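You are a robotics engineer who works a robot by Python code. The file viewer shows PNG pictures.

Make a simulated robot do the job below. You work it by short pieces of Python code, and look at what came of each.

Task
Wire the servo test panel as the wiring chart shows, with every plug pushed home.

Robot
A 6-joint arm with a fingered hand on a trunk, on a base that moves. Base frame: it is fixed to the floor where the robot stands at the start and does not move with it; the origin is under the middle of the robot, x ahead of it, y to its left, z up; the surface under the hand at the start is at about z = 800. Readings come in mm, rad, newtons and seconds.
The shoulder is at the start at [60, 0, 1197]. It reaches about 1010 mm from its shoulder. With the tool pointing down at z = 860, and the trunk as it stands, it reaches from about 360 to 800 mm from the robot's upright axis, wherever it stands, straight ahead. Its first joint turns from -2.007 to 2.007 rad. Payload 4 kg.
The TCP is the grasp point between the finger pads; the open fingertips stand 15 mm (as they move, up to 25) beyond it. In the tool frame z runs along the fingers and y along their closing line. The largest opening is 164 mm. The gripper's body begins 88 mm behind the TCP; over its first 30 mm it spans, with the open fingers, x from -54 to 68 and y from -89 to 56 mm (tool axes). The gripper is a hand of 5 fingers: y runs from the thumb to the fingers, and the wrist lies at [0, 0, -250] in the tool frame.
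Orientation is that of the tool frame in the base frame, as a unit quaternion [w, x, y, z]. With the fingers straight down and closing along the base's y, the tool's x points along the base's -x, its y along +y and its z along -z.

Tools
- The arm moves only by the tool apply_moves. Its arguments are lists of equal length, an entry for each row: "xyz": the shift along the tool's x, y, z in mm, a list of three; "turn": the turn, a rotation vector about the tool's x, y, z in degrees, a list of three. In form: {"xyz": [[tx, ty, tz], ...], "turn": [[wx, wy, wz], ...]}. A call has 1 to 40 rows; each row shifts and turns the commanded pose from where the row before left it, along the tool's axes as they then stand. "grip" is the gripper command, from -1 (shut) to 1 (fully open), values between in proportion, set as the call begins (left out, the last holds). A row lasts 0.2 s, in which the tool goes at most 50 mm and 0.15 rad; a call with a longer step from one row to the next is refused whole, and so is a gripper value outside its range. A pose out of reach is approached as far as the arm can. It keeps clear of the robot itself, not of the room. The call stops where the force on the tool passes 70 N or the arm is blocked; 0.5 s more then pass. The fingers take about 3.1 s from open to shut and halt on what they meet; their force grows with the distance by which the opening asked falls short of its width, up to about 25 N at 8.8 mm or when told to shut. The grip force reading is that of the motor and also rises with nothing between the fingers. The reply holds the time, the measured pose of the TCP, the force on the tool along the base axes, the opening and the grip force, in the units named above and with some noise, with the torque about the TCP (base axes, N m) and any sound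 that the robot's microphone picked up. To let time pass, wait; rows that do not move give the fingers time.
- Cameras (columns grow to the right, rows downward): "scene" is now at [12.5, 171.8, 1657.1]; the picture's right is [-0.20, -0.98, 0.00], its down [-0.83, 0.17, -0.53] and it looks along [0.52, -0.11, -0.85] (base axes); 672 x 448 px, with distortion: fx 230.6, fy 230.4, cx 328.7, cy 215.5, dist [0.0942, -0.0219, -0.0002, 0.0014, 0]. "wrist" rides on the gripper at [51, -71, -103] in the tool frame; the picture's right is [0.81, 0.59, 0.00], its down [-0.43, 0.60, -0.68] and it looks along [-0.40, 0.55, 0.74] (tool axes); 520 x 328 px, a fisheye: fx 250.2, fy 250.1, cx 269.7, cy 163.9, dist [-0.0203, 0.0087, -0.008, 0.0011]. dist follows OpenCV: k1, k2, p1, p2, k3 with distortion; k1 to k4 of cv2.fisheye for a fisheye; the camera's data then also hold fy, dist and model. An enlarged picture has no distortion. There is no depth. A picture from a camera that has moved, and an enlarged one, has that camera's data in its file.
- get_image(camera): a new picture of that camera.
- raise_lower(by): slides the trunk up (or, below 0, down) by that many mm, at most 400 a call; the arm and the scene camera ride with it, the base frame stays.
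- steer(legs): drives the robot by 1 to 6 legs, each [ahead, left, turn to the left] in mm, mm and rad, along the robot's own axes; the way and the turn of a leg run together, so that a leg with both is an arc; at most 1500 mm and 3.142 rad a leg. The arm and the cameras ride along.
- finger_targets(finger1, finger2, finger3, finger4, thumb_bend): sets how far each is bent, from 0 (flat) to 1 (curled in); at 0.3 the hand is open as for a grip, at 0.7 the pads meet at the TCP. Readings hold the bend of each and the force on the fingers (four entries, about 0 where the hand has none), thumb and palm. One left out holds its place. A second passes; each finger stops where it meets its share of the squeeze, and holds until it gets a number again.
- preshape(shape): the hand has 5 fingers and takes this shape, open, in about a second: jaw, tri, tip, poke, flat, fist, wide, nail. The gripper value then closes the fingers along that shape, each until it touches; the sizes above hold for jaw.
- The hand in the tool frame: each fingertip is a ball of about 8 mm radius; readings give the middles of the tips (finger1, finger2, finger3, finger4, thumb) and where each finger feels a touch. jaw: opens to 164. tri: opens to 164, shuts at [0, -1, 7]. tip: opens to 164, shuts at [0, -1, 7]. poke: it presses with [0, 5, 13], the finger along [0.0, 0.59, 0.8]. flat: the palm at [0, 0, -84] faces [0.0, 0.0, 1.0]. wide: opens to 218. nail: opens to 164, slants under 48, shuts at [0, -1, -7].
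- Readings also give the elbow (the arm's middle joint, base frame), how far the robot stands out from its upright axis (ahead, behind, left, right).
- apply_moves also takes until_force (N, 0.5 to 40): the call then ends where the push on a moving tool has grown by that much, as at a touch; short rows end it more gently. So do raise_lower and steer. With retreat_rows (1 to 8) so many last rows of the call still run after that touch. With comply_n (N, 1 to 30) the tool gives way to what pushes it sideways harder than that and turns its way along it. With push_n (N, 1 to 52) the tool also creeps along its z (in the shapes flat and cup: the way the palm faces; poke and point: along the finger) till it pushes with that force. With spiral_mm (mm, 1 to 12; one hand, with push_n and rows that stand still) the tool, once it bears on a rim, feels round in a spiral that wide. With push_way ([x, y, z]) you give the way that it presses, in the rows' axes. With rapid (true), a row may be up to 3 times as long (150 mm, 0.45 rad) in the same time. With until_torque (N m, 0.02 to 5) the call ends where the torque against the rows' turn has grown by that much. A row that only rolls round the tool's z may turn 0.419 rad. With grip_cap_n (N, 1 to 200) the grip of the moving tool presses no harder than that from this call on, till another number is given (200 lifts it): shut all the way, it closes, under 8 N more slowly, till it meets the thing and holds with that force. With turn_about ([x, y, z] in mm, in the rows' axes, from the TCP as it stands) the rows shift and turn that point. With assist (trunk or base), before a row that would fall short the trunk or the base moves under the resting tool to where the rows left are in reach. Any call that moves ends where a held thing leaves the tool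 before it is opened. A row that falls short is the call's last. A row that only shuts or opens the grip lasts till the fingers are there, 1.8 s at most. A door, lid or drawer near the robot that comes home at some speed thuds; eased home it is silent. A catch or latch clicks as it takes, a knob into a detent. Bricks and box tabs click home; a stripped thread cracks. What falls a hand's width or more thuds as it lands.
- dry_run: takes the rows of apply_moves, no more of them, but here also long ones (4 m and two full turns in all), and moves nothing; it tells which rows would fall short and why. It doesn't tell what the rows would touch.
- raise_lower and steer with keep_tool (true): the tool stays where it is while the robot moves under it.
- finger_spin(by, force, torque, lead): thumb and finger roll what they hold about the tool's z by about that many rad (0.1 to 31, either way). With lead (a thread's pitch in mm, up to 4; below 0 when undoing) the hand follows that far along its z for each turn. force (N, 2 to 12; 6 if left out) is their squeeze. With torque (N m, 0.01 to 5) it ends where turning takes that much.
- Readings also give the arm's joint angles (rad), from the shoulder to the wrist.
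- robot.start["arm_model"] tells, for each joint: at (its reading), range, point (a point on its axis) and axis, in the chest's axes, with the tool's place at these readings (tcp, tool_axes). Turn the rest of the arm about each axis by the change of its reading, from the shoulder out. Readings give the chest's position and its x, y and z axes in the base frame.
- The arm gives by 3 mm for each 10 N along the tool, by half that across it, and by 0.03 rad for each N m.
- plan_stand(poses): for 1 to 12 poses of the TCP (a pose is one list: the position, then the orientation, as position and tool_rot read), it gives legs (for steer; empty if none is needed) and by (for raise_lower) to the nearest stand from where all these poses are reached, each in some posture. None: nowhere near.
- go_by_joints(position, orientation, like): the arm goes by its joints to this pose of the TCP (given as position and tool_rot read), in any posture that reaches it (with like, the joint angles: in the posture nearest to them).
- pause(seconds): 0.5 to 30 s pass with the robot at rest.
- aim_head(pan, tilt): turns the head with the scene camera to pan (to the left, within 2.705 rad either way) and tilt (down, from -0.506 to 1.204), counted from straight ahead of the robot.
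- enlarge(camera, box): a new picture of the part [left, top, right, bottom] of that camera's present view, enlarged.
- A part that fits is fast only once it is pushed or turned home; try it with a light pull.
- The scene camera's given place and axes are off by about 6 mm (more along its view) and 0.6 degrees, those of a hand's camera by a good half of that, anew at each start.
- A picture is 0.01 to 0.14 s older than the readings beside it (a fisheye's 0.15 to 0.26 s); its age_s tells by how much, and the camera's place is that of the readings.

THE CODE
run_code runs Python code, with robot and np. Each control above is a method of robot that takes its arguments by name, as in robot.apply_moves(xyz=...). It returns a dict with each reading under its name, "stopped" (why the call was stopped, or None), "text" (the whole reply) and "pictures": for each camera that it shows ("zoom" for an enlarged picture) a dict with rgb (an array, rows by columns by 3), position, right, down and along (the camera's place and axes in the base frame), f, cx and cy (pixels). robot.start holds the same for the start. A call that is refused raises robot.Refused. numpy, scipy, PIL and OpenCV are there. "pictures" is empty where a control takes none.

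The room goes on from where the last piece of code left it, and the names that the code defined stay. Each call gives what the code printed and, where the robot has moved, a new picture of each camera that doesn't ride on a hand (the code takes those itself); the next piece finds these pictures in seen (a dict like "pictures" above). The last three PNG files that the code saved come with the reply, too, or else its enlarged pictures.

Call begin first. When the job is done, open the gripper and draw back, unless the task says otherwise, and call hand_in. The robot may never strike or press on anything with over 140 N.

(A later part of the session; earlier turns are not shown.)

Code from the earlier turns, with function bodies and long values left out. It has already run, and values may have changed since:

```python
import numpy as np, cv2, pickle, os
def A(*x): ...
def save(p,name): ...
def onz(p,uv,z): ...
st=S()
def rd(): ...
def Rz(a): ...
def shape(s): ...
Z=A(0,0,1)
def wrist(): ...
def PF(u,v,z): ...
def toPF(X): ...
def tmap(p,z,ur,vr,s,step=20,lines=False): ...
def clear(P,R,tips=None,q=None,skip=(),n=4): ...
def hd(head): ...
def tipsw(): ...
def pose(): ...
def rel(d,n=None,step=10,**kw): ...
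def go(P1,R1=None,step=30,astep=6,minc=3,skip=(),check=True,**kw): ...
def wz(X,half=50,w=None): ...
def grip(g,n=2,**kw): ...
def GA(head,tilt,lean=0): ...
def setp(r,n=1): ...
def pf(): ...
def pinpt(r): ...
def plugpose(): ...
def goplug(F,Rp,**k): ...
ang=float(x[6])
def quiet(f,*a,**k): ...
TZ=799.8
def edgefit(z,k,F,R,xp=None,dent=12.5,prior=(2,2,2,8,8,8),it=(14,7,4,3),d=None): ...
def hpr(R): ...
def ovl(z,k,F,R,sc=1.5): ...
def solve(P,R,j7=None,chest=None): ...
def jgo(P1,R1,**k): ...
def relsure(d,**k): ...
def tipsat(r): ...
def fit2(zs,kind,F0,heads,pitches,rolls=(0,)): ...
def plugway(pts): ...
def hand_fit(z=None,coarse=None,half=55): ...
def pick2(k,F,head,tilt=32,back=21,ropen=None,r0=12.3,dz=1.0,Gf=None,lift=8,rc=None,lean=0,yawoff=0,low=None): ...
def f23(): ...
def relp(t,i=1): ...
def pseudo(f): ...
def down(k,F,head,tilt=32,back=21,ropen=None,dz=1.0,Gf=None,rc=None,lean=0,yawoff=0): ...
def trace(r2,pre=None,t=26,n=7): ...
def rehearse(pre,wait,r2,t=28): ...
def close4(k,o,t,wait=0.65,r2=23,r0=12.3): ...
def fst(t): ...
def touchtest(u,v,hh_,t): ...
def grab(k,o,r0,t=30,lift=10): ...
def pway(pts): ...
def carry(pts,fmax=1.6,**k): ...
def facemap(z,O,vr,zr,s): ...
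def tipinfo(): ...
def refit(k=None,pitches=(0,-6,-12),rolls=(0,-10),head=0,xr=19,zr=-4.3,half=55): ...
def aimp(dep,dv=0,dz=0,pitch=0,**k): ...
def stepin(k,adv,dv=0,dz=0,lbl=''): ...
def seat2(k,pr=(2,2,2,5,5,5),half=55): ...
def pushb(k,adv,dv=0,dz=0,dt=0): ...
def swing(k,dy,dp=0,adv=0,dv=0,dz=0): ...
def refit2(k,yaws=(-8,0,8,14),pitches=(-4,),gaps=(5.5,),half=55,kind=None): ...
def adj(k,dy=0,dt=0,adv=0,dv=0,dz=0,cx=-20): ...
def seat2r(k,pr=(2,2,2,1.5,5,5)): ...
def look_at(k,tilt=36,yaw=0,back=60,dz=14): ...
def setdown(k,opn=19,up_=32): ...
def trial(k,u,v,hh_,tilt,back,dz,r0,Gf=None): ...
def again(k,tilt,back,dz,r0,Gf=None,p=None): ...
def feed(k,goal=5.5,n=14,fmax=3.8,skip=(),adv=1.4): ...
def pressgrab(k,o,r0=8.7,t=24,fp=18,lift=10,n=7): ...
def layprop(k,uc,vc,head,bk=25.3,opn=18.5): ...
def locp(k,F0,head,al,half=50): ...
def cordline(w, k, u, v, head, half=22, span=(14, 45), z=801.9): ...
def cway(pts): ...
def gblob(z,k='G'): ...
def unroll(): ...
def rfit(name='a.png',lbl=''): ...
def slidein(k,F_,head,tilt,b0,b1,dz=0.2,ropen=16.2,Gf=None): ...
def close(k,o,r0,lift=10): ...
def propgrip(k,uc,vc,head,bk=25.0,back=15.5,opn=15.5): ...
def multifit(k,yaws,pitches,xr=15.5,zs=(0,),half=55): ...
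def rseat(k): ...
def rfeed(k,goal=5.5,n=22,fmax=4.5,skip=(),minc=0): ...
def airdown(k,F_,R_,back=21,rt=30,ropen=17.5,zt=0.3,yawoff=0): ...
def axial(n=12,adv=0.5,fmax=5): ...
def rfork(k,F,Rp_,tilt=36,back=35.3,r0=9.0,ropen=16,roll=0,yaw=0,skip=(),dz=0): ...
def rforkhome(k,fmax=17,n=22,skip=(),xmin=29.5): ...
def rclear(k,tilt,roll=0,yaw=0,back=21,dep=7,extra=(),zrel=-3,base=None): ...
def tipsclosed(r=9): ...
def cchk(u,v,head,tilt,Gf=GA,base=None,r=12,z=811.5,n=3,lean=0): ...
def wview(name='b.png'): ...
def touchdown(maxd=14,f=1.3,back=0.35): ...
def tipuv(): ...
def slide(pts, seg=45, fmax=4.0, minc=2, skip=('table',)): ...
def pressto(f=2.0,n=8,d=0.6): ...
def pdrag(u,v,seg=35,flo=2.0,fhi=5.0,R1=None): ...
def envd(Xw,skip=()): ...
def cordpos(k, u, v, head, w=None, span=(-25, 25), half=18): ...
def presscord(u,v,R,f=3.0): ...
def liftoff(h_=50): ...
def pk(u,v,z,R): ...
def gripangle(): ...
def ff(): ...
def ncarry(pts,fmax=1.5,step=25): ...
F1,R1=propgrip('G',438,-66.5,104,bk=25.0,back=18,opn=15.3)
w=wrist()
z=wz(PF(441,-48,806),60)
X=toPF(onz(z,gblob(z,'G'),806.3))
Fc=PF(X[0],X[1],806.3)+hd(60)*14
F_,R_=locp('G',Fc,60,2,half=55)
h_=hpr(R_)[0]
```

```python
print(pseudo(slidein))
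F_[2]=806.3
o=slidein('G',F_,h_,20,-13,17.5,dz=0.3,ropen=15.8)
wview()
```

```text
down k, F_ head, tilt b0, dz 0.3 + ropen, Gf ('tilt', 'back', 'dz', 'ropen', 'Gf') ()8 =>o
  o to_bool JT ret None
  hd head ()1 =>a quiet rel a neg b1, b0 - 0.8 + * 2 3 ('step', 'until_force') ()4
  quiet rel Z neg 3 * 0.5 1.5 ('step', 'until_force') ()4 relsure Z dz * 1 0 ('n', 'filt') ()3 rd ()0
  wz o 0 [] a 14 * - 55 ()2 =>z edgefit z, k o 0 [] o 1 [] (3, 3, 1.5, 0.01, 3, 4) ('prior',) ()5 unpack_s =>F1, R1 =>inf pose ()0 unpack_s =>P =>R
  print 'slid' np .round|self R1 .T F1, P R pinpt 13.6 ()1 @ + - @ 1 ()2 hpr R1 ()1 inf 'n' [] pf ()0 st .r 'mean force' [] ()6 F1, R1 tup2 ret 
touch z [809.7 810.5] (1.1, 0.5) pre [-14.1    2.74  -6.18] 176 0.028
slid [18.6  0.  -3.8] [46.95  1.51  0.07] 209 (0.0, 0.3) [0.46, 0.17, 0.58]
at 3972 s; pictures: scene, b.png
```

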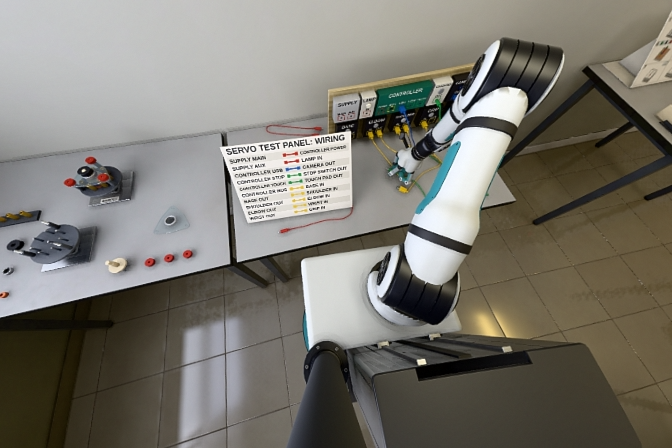

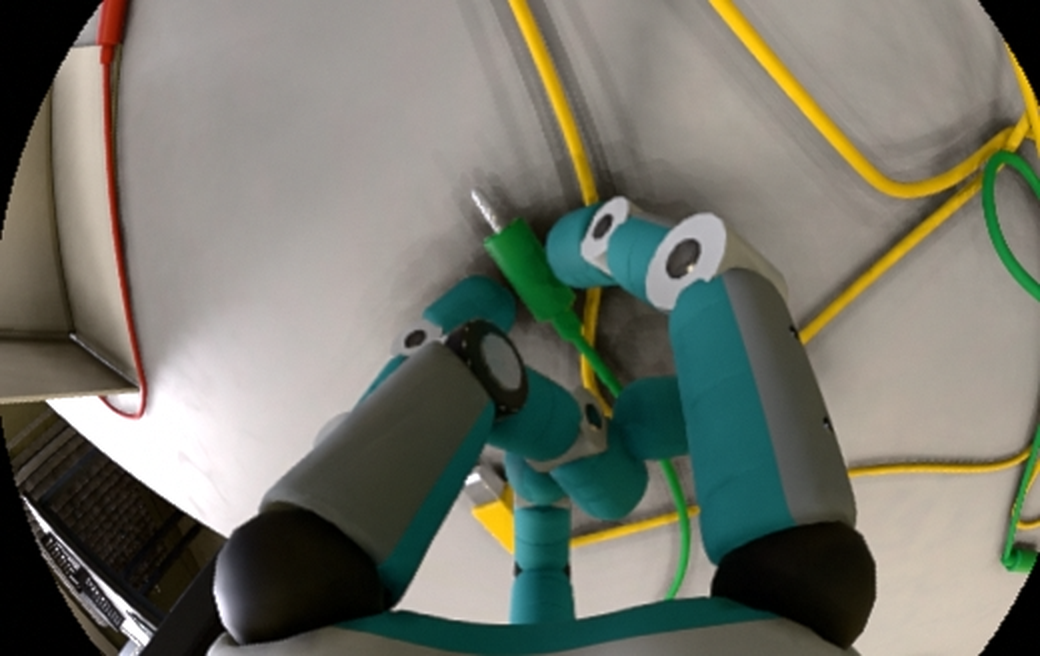

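```python
ok=close('G',o,10.0,lift=12); print(ok,gripangle())
if ok:
    ok=carry([(440,-10,826,75,5),(425,-15,826,104,9)]); rfit('a.png'); w=wview()
    print(cordpos('Y',442,-63,20,w,span=(-40,40),half=12))
```

```text
closed (6.7, 5.5) 3.3 BAD FIT 12
 plug [452.8 -38.6 818.5] [47.   1.5] rel [20.4  0.9 -3.8] n 12 (0.0, 0.1) x 10.6 -8.9
False None
at 3976 s; pictures: scene, a.png
```

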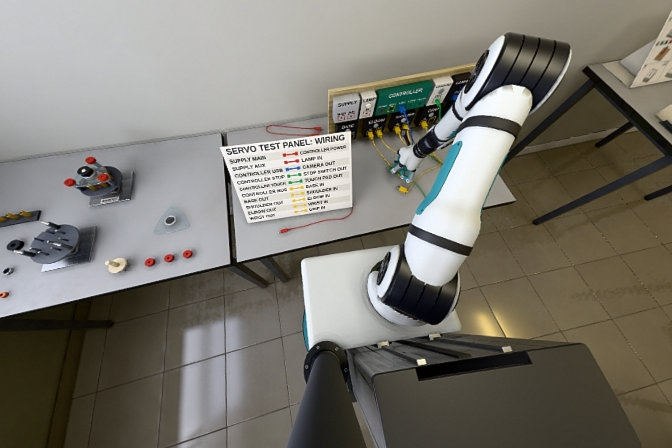

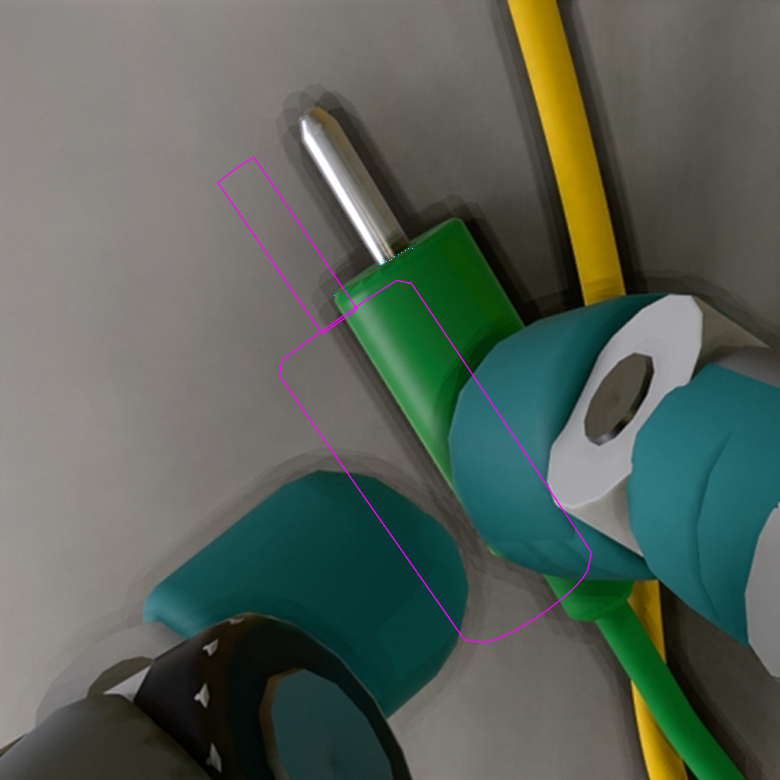

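```python
setp(16.5); relsure(Z*14-hd(46)*18,step=8); rd()
F_,R_=locp('G',PF(454,-39,806.3),44,0,half=55); h_=hpr(R_)[0]; F_[2]=806.3
def shove(k,F,head,tilt,dl,back=17.5,ropen=16.0,dyaw=0):
    R=GA(head,tilt); G=F-hd(head)*back; G[2]=TZ+15.5; setp(ropen)
    go(G+Z*14-R@pinpt(14),R); quiet(go,G-R@pinpt(14),R,step=3,check=False,until_force=2)
    b=np.cross(Z,hd(head)); R2=GA(head+dyaw,tilt)
    quiet(go,G+b*dl-R2@pinpt(14),R2,step=3,astep=2,check=False,until_force=4); rd()
    return multifit(k,(head+dyaw,head+dyaw-15,head+dyaw+15),(0,),xr=back,zs=(-9,))
F1,R1=shove('G',F_,h_,20,30)
```

```text
locp [454.7 -40.1 805.7] [43.1  -1.42  0.01] 226 0.031
43.09514386497506 0 -9 -> [60.6 -5.5] [ 15.1  -3.7 -11. ] 182 0.058
28.095143864975057 0 -9 -> [ 57.3 -10.2] [ 14.1  -3.  -11.4] 150 0.119
58.09514386497506 0 -9 -> [66.   3.5] [ 16.4  -3.3 -11.8] 100 0.104
at 3985 s; pictures: scene, b.png, a.png
```

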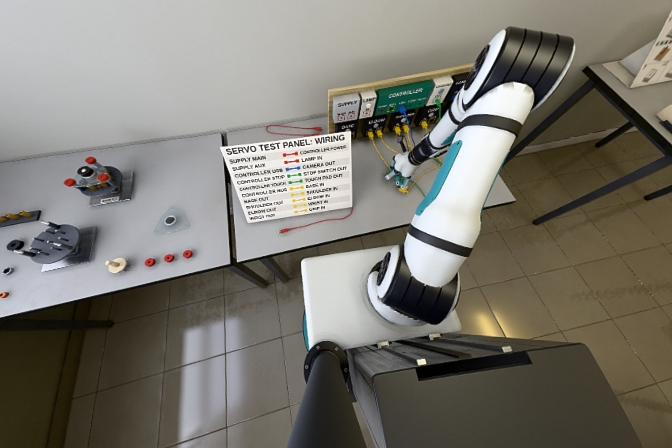

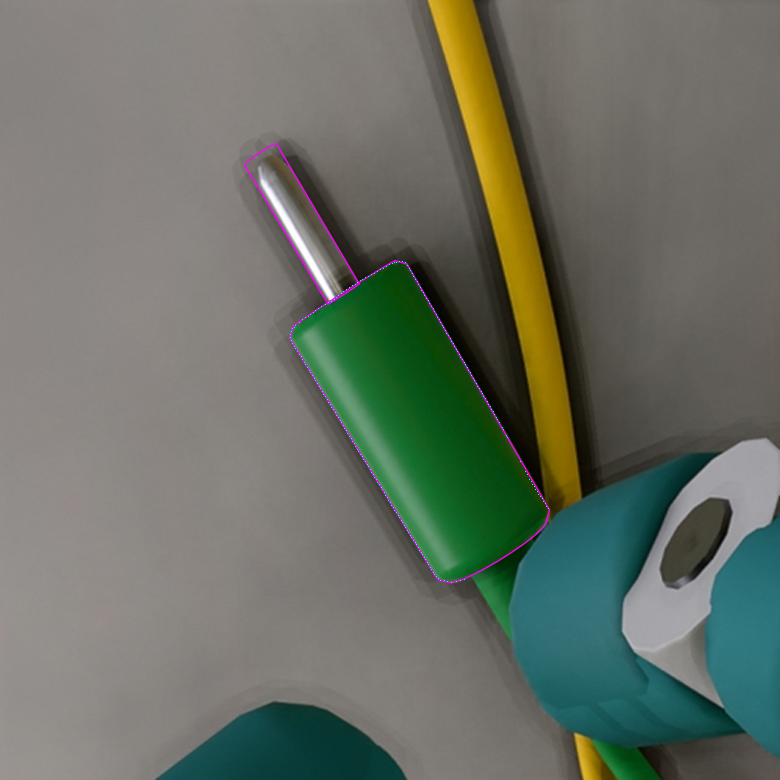

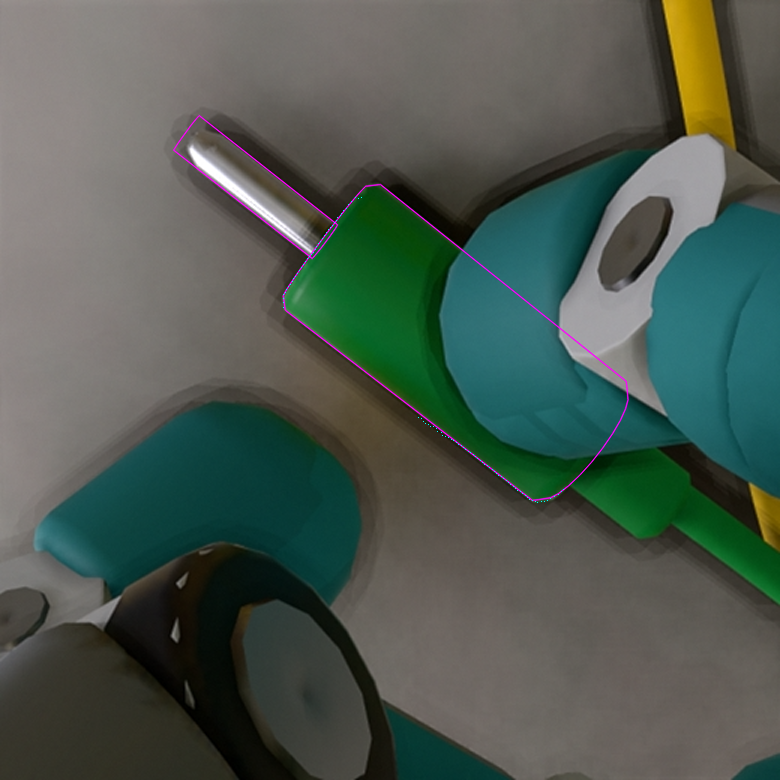

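```python
def settle(k,head,tilt,back=17.5,dz=0.3,shift=0):
    P,R=pose(); G=P+R@pinpt(14)+np.cross(Z,hd(head))*shift; R2=GA(head,tilt)
    quiet(go,G-R2@pinpt(14),R2,step=3,astep=3,check=False)
    quiet(rel,-Z*10,step=0.8,until_force=1.5); relsure(Z*1.2,n=1,filt=0); rd()
    F1,R1=quiet(multifit,k,(head,head-12,head+12),(0,),xr=back,zs=(-4.5,))
    P,R=pose(); d=R1.T@(F1-(P+R@pinpt(13.6))); print('settle',np.round(d,1),np.round(hpr(R1)[:2],1))
    relsure(hd(hpr(R1)[0])*np.clip(d[0]-back,-5,5)+Z*(dz-1.2),n=2,filt=0); rd()
    return F1,R1
o=settle('G',60,20,shift=-2)
ok=close('G',o,10.0,lift=12); print(ok,gripangle())
```

```text
settle [16.8 -1.3 -5.2] [55.8 -0.1]
closed (5.4, 7.2) 5.2 BAD FIT 8
 plug [432.  -19.1 818. ] [55.8 -0.1] rel [18.5 -0.9 -3.7] n 8 (0.0, 0.0) x 9.6 -9.1
False None
at 3997 s; pictures: scene, a.png
```

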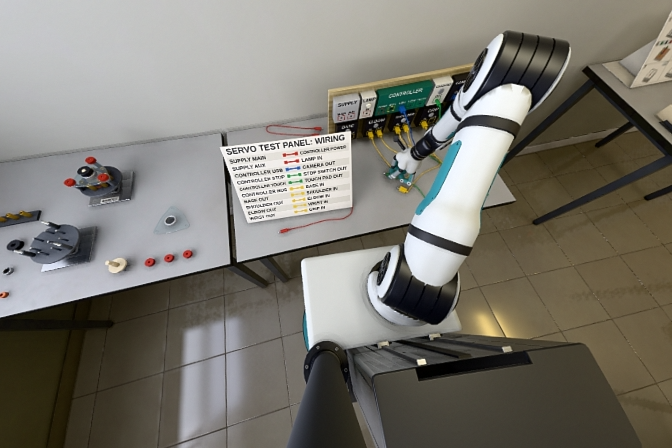

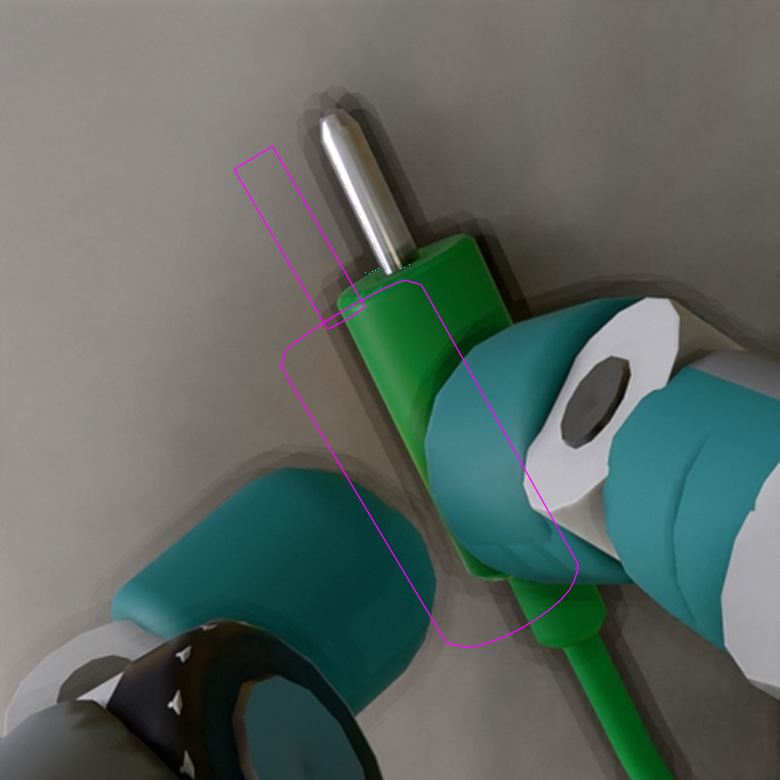

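```python
def refind(k,Fg,hg):
    # hand is above the plug; back off, fit
    setp(16.5); P,R=pose(); G=Fg-hd(hg)*42; G[2]=TZ+30; R2=GA(hg,20); relsure(Z*max(0,TZ+26-(P+R@pinpt(14))[2]),step=8); go(G-R2@pinpt(14),R2,step=8); rd()
    z=wz(Fg-hd(hg)*13,55); X=onz(z,gblob(z,k),TZ+6.5); best=None
    for dh in (0,-15,15,-30,30):
        F1,R1,inf=edgefit(z,k,X+hd(hg+dh)*14,Rz(ang+hg+dh),prior=(5,5,1.0,0.01,3,10),it=(24,14,7,4,3))
        if best is None or inf['n']-1000*inf['rms']>best[0]: best=(inf['n']-1000*inf['rms'],F1,R1,inf)
        if inf['n']>200 and inf['rms']<0.05: break
    _,F1,R1,inf=best; F1=F1.copy(); F1[2]=TZ+6.5; save(ovl(z,k,F1,R1),'b.png')
    print('found',np.round(toPF(F1),1),np.round(hpr(R1)[:2],1),inf['n']); return F1,hpr(R1)[0]
def trial2(k,F,hh_,tilt,pre,stages,back=17.5,ropen=16.0):
    o=quiet(down,k,F,hh_,tilt=tilt,back=back,dz=0.0,ropen=ropen)
    if o is None: print('no down'); return False
    rd(); log=''
    for r_ in stages:
        if pre>0: quiet(pressto,pre,d=0.45)
        setp(r_); rd(); log+=' [%s %.1f]'%(pf(),st.r['mean force'][2])
    P,R=pose(); st.k=k; st.Rh=R.T@o[1]; st.Fh=R.T@(o[0]-P)
    relsure(Z*10,step=3); rd(); rd(); quiet(rfit,'a.png'); ok=min(pf())>0.8
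    print('tilt',tilt,'pre',pre,stages,log,'->',ok,pf(),gripangle(),np.round(st.rel,1),st.inf['n']); return ok
F_,h_=refind('G',PF(432,-19,806.3),55)
ok=trial2('G',F_,h_,20,2.5,(13.5,10.8))
```

```text
found [433.9 -20.3 806.3] [51.1 -1.2] 263
tilt 20 pre 2.5 (13.5, 10.8)  [(2.6, 6.2) 3.8] [(2.3, 4.4) 4.3] -> False (0.0, 0.0) None [18.6  0.8 -2.9] 12
at 4017 s; pictures: scene, b.png, a.png
```

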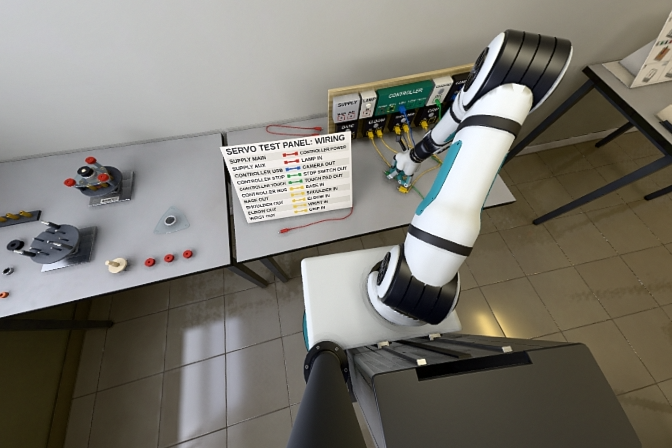

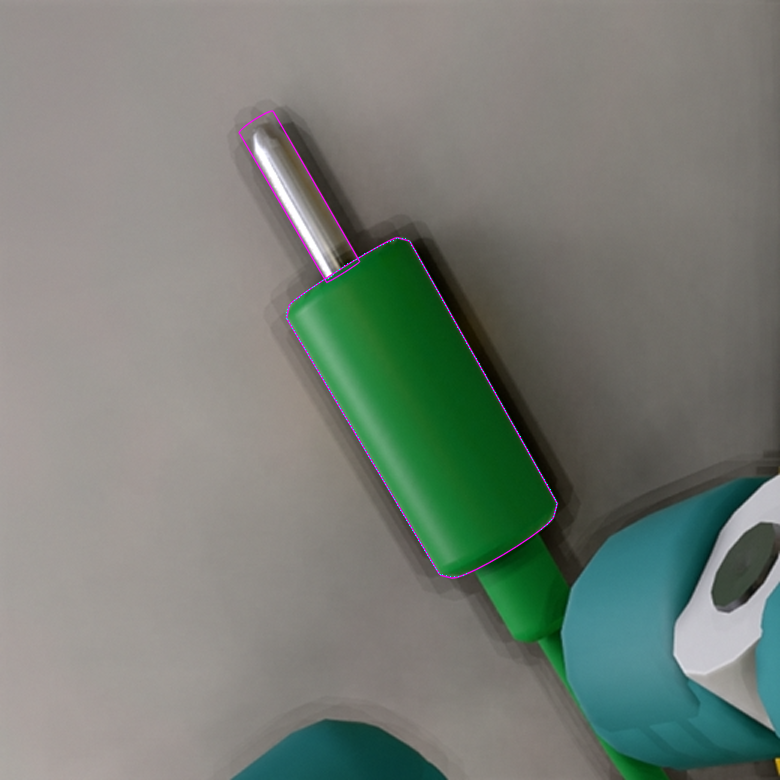

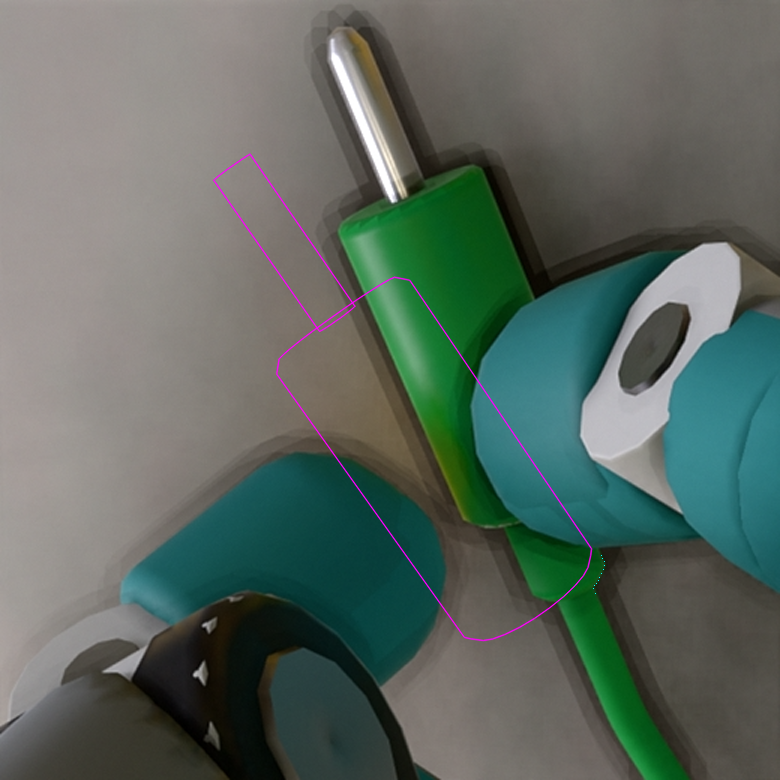

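```python
def mpinch(k,Fg,hg,params,back=17.5):
    for tilt,dz,r0 in params:
        Fg,hg=quiet(refind,k,Fg,hg)
        o=quiet(down,k,Fg,hg,tilt=tilt,back=back,dz=dz,ropen=15.8)
        if o is None: print('no down'); continue
        setp(r0); rd(); log='%s %.1f'%(pf(),st.r['mean force'][2])
        P,R=pose(); st.k=k; st.Rh=R.T@o[1]; st.Fh=R.T@(o[0]-P)-R.T@Z*1.0
        relsure(Z*9,step=3); rd(); ok=min(pf())>0.8
        if ok: rd(); quiet(rfit,'a.png'); ok=min(pf())>0.8
        print((tilt,dz,r0),log,'->',ok,pf(),gripangle(),np.round(st.rel,1) if ok else '')
        if ok: return True
    return False
ok=mpinch('G',PF(437,-20,806.3),45,[(30,0.1,10.5),(33,0.0,10.0),(28,-0.2,11.0),(36,0.2,10.0)])
```

```text
(30, 0.1, 10.5) (3.0, 3.2) 2.0 -> True (2.6, 2.6) [-18.0, -18.0] [18.9 -0.  -5.1]
at 4031 s; pictures: scene, b.png, a.png
```

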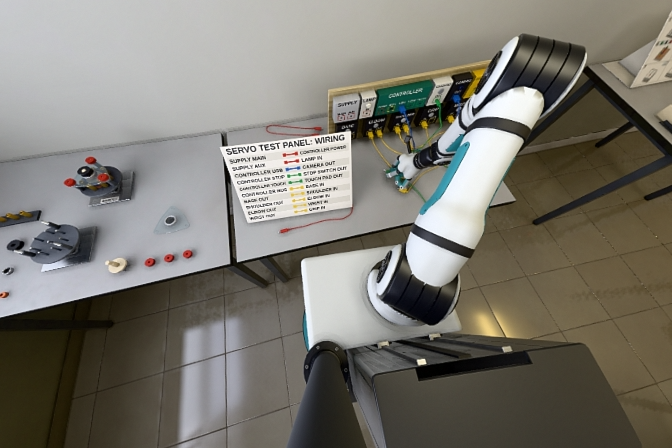

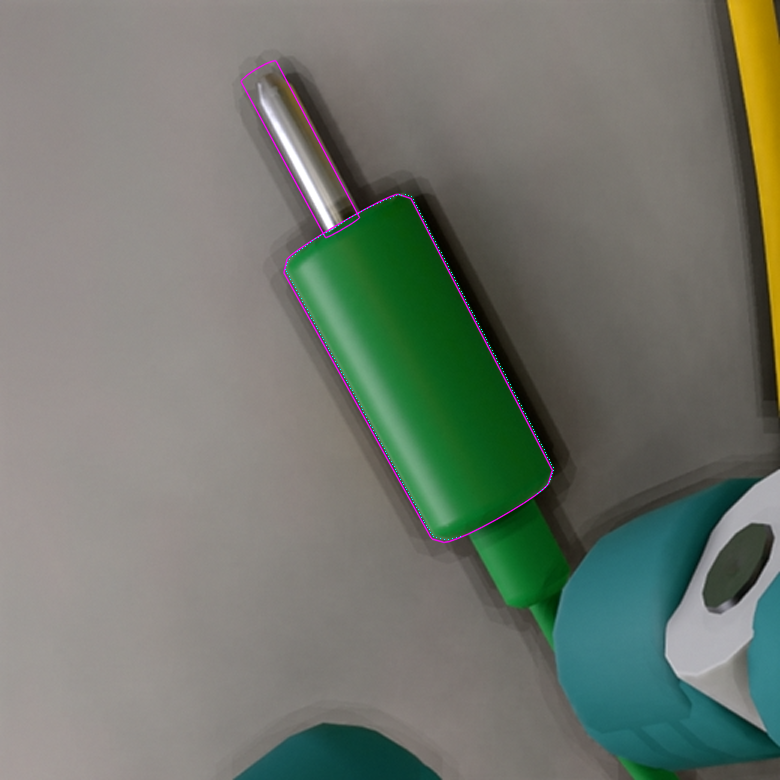

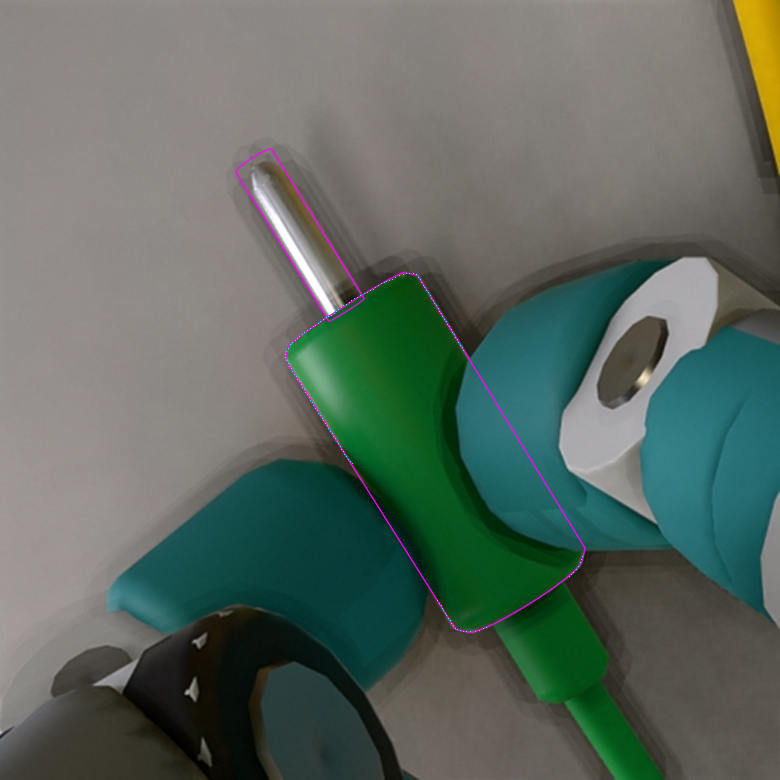

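```python
ok=carry([(430,-25,822,25,0)])
w=wview(); z=wz(PF(440,-64,802),90)
c=cordpos('Y',438,-66,20,z,span=(-22,22),half=12)
save(tmap(z,802,(390,490),(-110,-10),7,10,True),'a.png')
```

```text
(430, -25, 822, 25, 0) F [-0.  -0.   0.1] (2.5, 2.7)
cord [437.1 -63.4] 19.9 39
at 4033 s; pictures: scene, b.png, a.png
```

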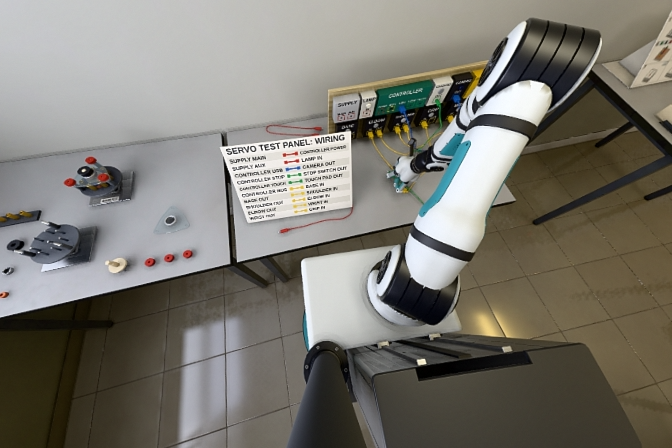

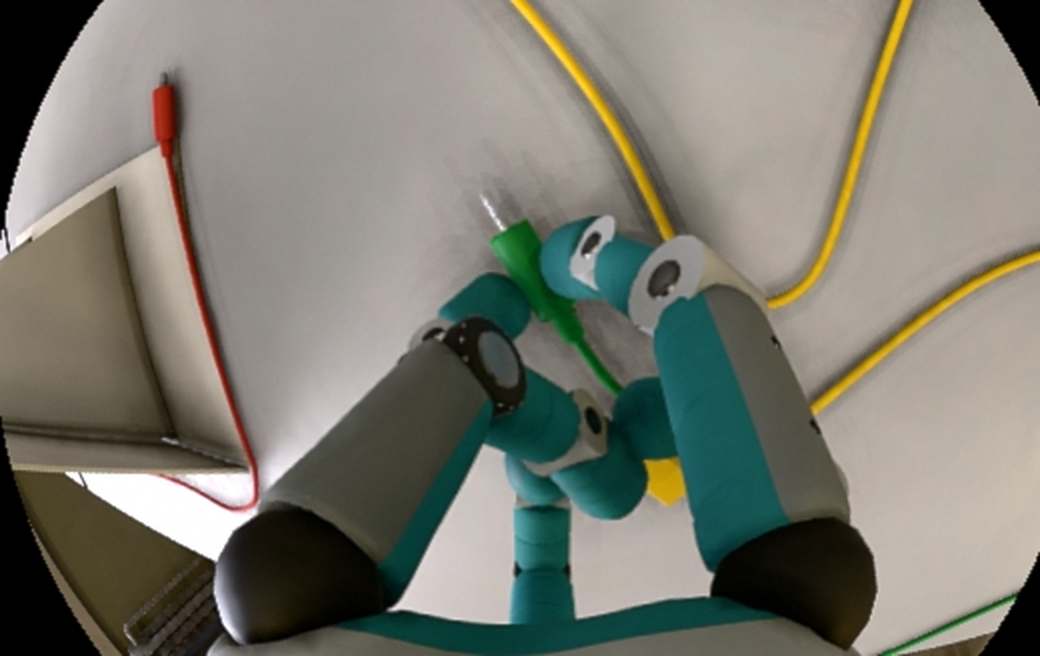

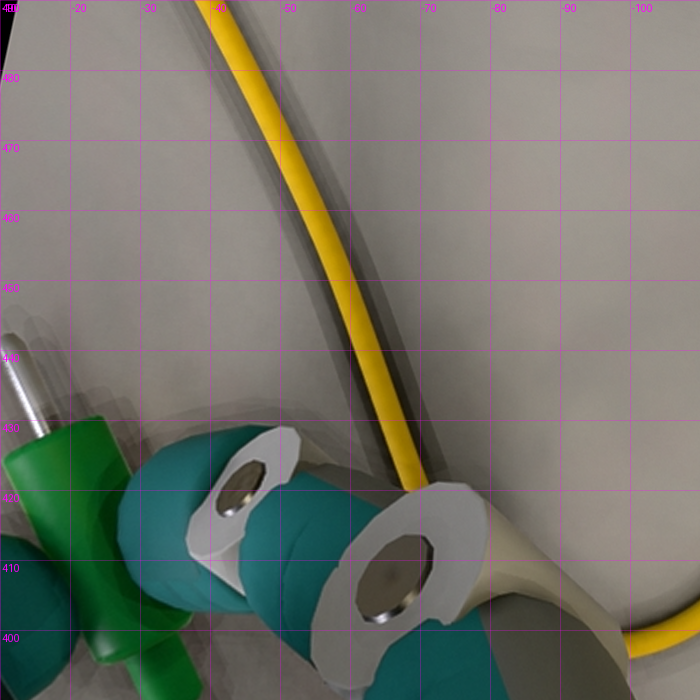

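```python
def ridge(k,uc,vc,head,goal=-1.2,fmax=13,n=16):
    a=hd(head); Rp=Rz(ang+head); F0=PF(uc,vc,TZ+10.9)+a*st.rel[0]
    goplug(F0+Z*9,Rp,step=8,astep=3,minc=0); rd(); quiet(rfit,None)
    F0=PF(uc,vc,TZ+10.9)+a*st.rel[0]
    quiet(goplug,F0+Z*2.0,Rp,step=3,check=False); rd(); quiet(rfit,None)
    for i in range(n):
        relsure(-Z*(0.9 if st.r['mean force'][2]<1 else 0.7),n=1,filt=0); rd(); F1,R1=quiet(rfit,None); f=toPF(st.r['mean force']); ga=gripangle()
        print(np.round(toPF(F1),1),np.round(hpr(R1)[:2],1),np.round(st.rel,1),st.inf['n'],np.round(f,1),pf(),ga,[round(toPF(t)[2]-TZ,1) for t in tipsw()[0:4:3]])
        if st.rel[2]>goal or f[2]>fmax or min(pf())<0.8: break
    save(ovl(st.z,st.k,*plugpose()),'a.png')
ridge('G',432,-65.2,20)
```

```text
[450.  -59.  812.4] [19.7 -0.5] [18.9 -0.  -5.1] 149 [-0.1 -0.2  0.2] (2.6, 2.4) [-19.0, -10.0] [np.float64(17.4), np.float64(17.7)]
[450.  -59.  811.5] [19.7 -0.3] [18.9 -0.  -5.1] 149 [0.1 0.  0.4] (2.6, 2.5) [-19.0, -12.0] [np.float64(16.5), np.float64(16.8)]
[450.  -59.  810.7] [19.7 -0.5] [18.9 -0.  -5. ] 149 [-0.1  0.2 -0.1] (2.7, 2.5) [-17.0, -17.0] [np.float64(15.6), np.float64(15.9)]
[450.1 -59.1 810.1] [19.7 -1.1] [19.5  0.6 -4.7] 147 [-0.1  0.1  0.1] (2.6, 2.7) [-11.0, -12.0] [np.float64(14.7), np.float64(14.5)]
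[450.  -59.2 809.5] [19.6 -1.5] [19.3  0.5 -4.4] 147 [-0.6 -0.1  1. ] (3.3, 2.8) [-15.0, -5.0] [np.float64(13.8), np.float64(13.6)]
[450.1 -59.2 809. ] [19.7 -1.8] [19.4  0.5 -4.3] 148 [-0.1 -0.5  1.2] (3.2, 2.9) [-17.0, -8.0] [np.float64(13.1), np.float64(12.9)]
[450.1 -59.2 808.5] [19.7 -2. ] [19.4  0.5 -4.3] 145 [-0.1 -1.   1.2] (3.3, 3.0) [-11.0, -16.0] [np.float64(12.4), np.float64(12.2)]
[450.3 -58.9 808.8] [20.4 -3.6] [19.2  0.5 -4.5] 129 [ 0.1 -0.1  2.2] (3.5, 3.8) [-12.0, 0.0] [np.float64(13.0), np.float64(11.5)]
[450.6 -58.8 808.3] [20.8 -3.5] [18.8 -0.1 -4.7] 131 [ 0.3 -0.2  3. ] (4.0, 3.8) [-16.0, -20.0] [np.float64(12.3), np.float64(11.9)]
[449.9 -58.6 806.8] [18.2 -0.3] [18.8  0.4 -5.5] 155 [-0.1 -0.3  0.4] (1.4, 1.5) [-16.0, -19.0] [np.float64(13.1), np.float64(11.6)]
[450.5 -60.9 805.9] [18.1 -1.3] [18.6  0.6 -4.3] 154 [-0.   1.   2.4] (3.2, 3.0) [-45.0, -23.0] [np.float64(9.7), np.float64(10.3)]
[450.7 -59.4 805.4] [13.9 -0.9] [18.9  1.  -5. ] 151 [0.1 0.1 0.8] (1.7, 1.6) [-66.0, -24.0] [np.float64(10.3), np.float64(10.3)]
[450.3 -59.  805.2] [17.8 -1.3] [18.5  0.1 -5. ] 144 [-0.3 -0.4  2.8] (4.2, 3.4) [-36.0, -27.0] [np.float64(10.1), np.float64(9.9)]
[450.4 -58.8 804.5] [18.1 -1.2] [18.7  0.1 -5. ] 143 [-0.6 -0.6  3.6] (4.4, 6.2) [-33.0, -47.0] [np.float64(9.4), np.float64(9.2)]
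[448.7 -60.4 801.3] [21.   4.6] [20.7 -0.5 -2.5] 80 [ 2.4  2.6 10.7] (7.5, 4.3) [-74.0, -50.0] [np.float64(5.9), np.float64(5.5)]
[448.7 -60.3 800.7] [21.   4.4] [14.7 -2.5 -5.3] 70 [1.2 0.6 9.8] (7.3, 9.7) [-72.0, -74.0] [np.float64(7.9), np.float64(6.7)]
at 4055 s; pictures: scene, a.png
```

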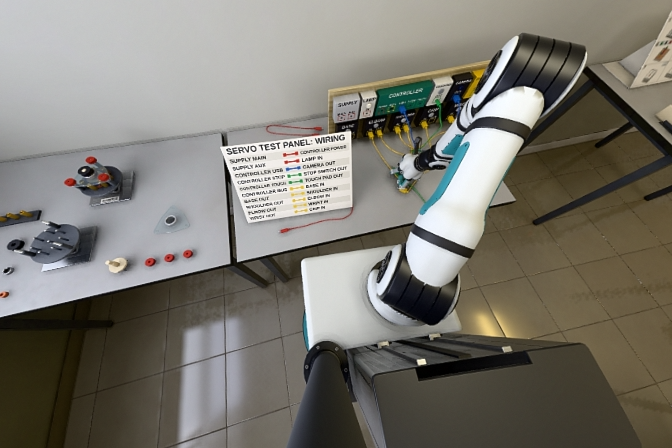

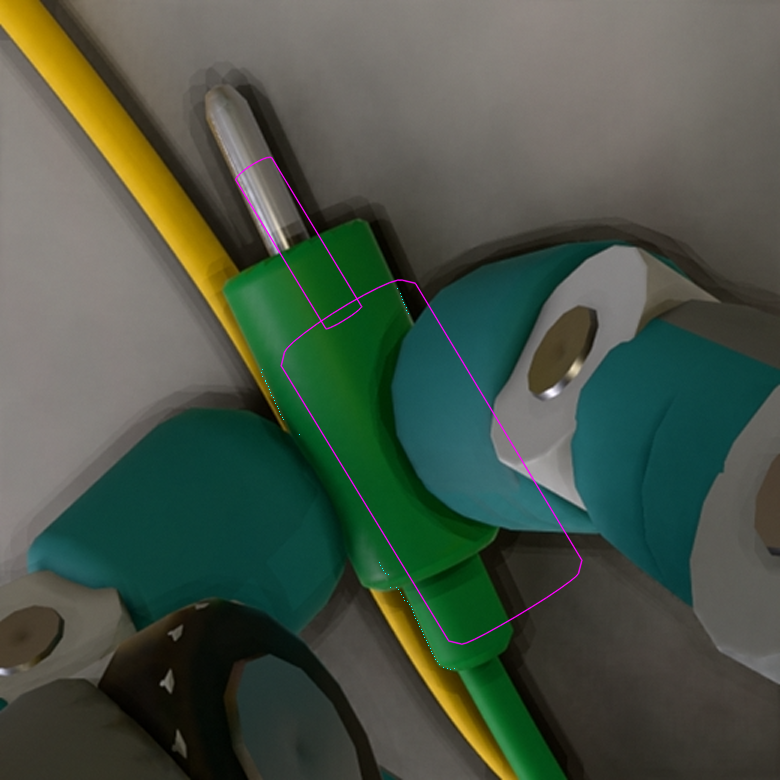

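```python
relsure(Z*16,step=3); rd(); print(pf(),gripangle())
if min(pf())>0.8: 
    F1,R1=multifit('G',(15,25),(0,),xr=18,zs=(-4,)); P,R=pose(); st.Rh=R.T@R1; st.Fh=R.T@(F1-P); rfit('a.png')
wview()
```

```text
(0.0, 0.0) None
at 4059 s; pictures: scene, b.png
```

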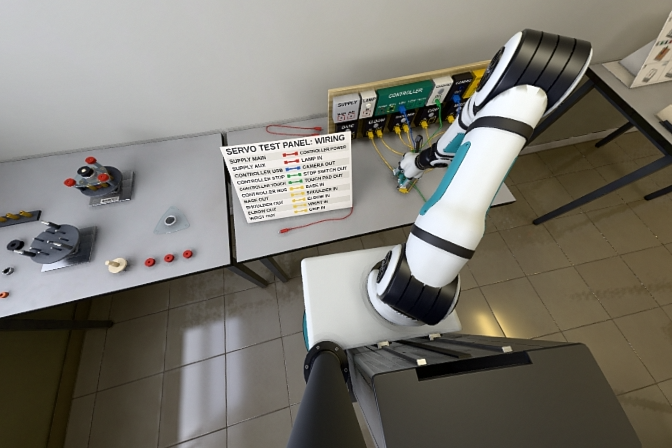

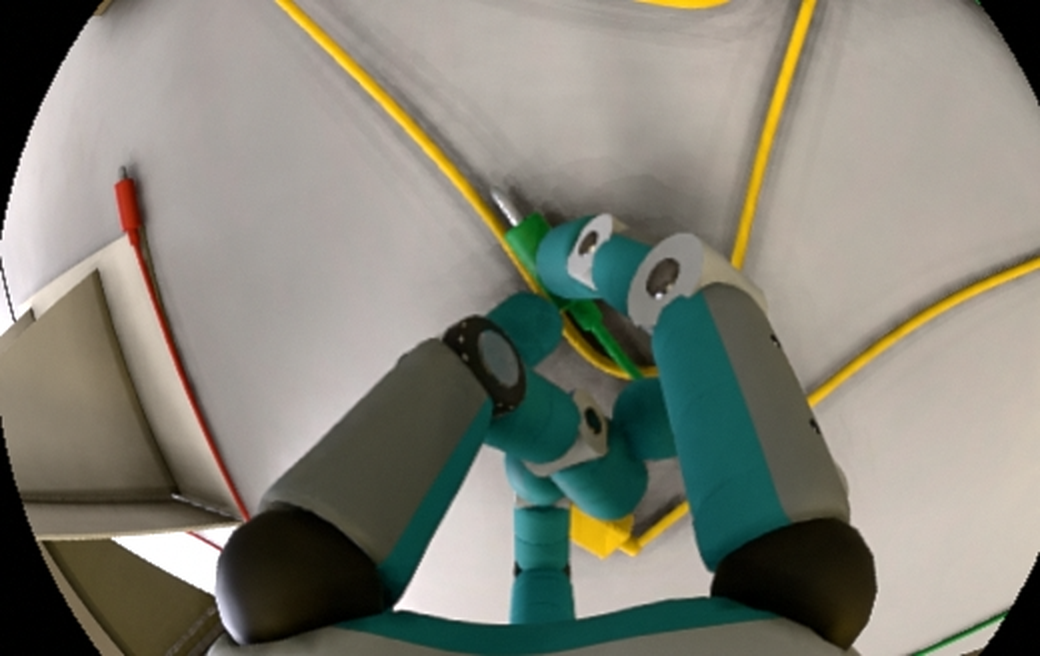

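```python
F_,h_=refind('G',PF(455,-64,806.3),12)
F1,R1=shove('G',F_,h_,25,-24,back=14)
setp(17); F_,h_=refind('G',F1,hpr(R1)[0]); w=wview('a.png')
```

```text
found [450.1 -63.1 806.3] [24.  -1.5] 255
24.04747434942305 0 -9 -> [18.   1.1] [12.3  1.7 -6.2] 105 0.204
9.047474349423052 0 -9 -> [  6.1 -10.4] [  7.2   2.5 -12.2] 46 0.127
39.047474349423055 0 -9 -> [31.6 43.5] [16.3  1.  -0.9] 79 0.041
found [457.9 -84.4 806.3] [10.   2.1] 242
at 4072 s; pictures: scene, b.png, a.png
```

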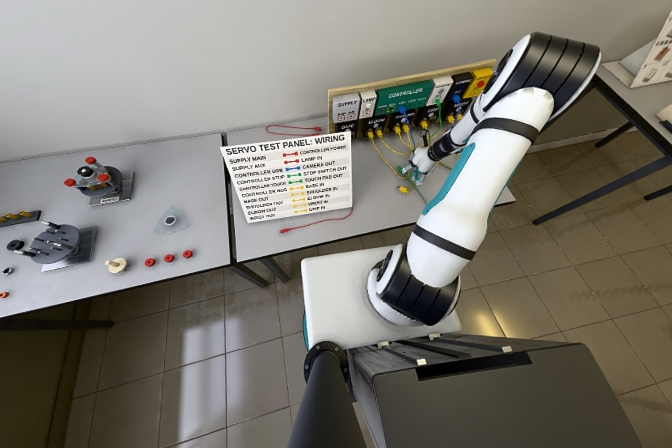

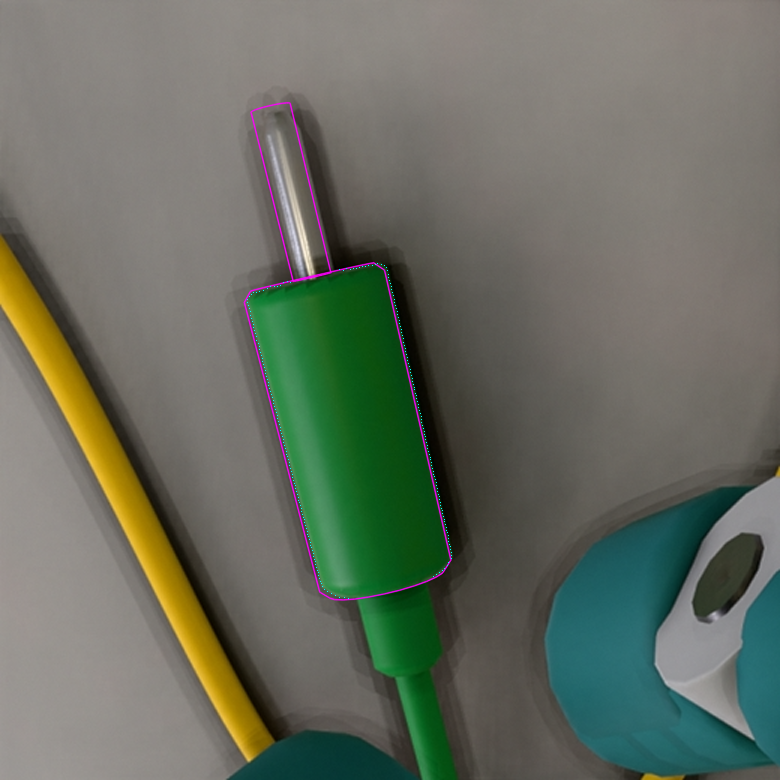

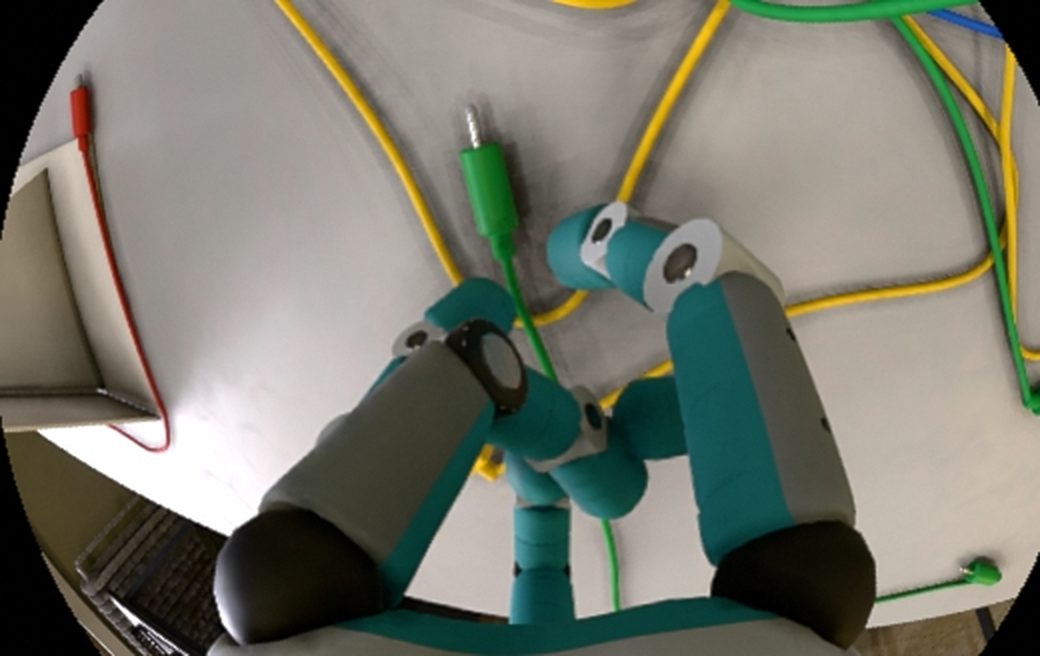

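```python
F1,R1=quiet(shove,'G',F_,h_,25,-13,back=18)
ok=mpinch('G',F_+PF(1,-8,0),8,[(30,0.1,10.2),(33,0.0,10.0),(28,-0.1,10.5),(36,0.2,10.0)],back=16.5)
```

```text
(30, 0.1, 10.2) (5.9, 3.5) 3.5 -> False (0.1, 0.0) None 
(33, 0.0, 10.0) (4.9, 6.3) 4.1 -> False (0.0, 0.0) None 
(28, -0.1, 10.5) (2.7, 5.5) 2.8 -> False (0.0, 0.0) None 
no down
at 4126 s; pictures: scene, a.png, b.png
```

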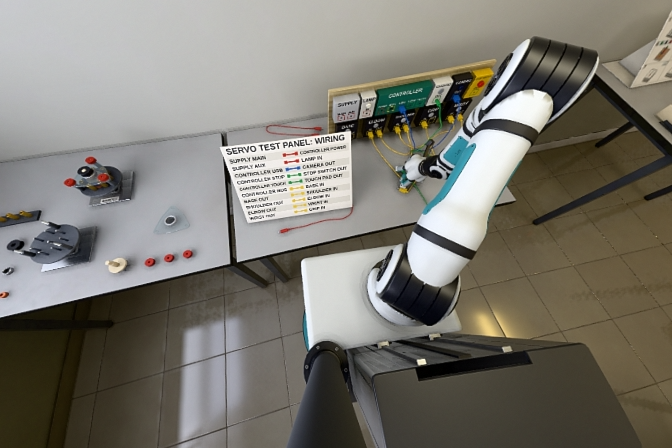

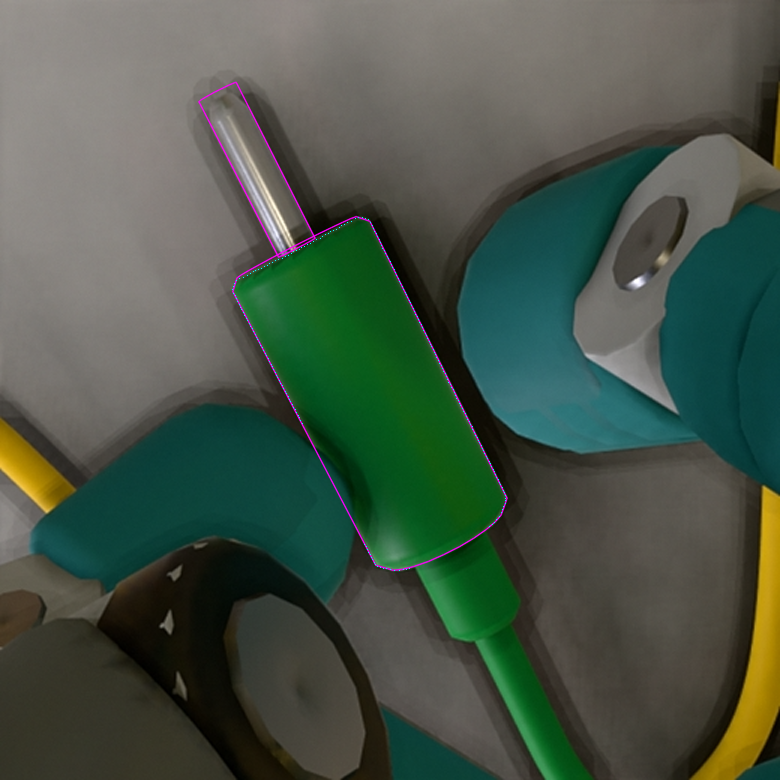

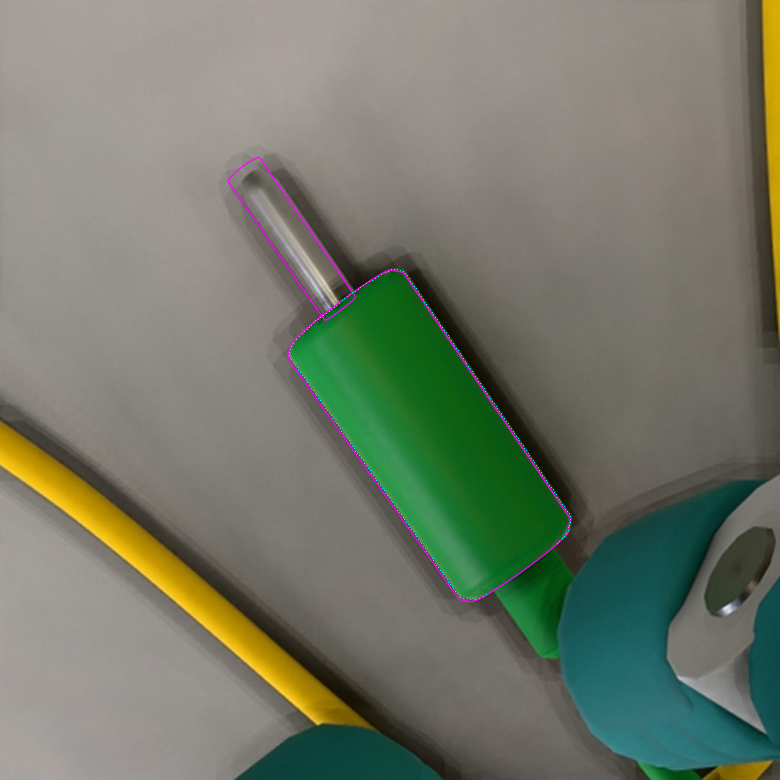

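```python
setp(17); relsure(Z*25,step=8)
F_,h_=refind('G',PF(460,-93,806.3),3)
def nailR(head,side): return GA(head-90*side,0)   # side +1: thumb on the plug's right
def nailP(F,head,R,mid=14.3,z=4.0):
    C=A(F)-hd(head)*mid; C[2]=TZ+z; return C-R@A(0,-2.5,0)
def tonail(Rn,u,v,z=1010):
    P0,R0=pose()
    if P0[2]<z-60: go(A(P0[0],P0[1],z-40)+PF(min(0,440-toPF(P0)[0]),0,0),R0)
    jgo(PF(u,v,z),Rn); shape('nail'); grip(-0.72); rd()
Rn=nailR(h_,1); Pn=nailP(F_,h_,Rn); m,q=solve(Pn,Rn); print(m,np.round(q,1))
tonail(Rn,400,-95); print(clear(Pn,Rn,None,q,skip=('table',)))
go(Pn+Z*45,Rn); rd(); wview('a.png')
```

```text
found [455.4 -92.6 806.3] [ 6.7 -0.7] 257
0.790244892869211 [ 0.4  1.   0.   1.6 -0.   0.6 -2.2]
[(48.0, 'plugSI', 'f4l1'), (59.4, 'plugSO', 'f4l2'), (66.1, 'lower', 'f4l2'), (79.7, 'plugEO', 'f4l1')]
at 4150 s; pictures: scene, b.png, a.png
```

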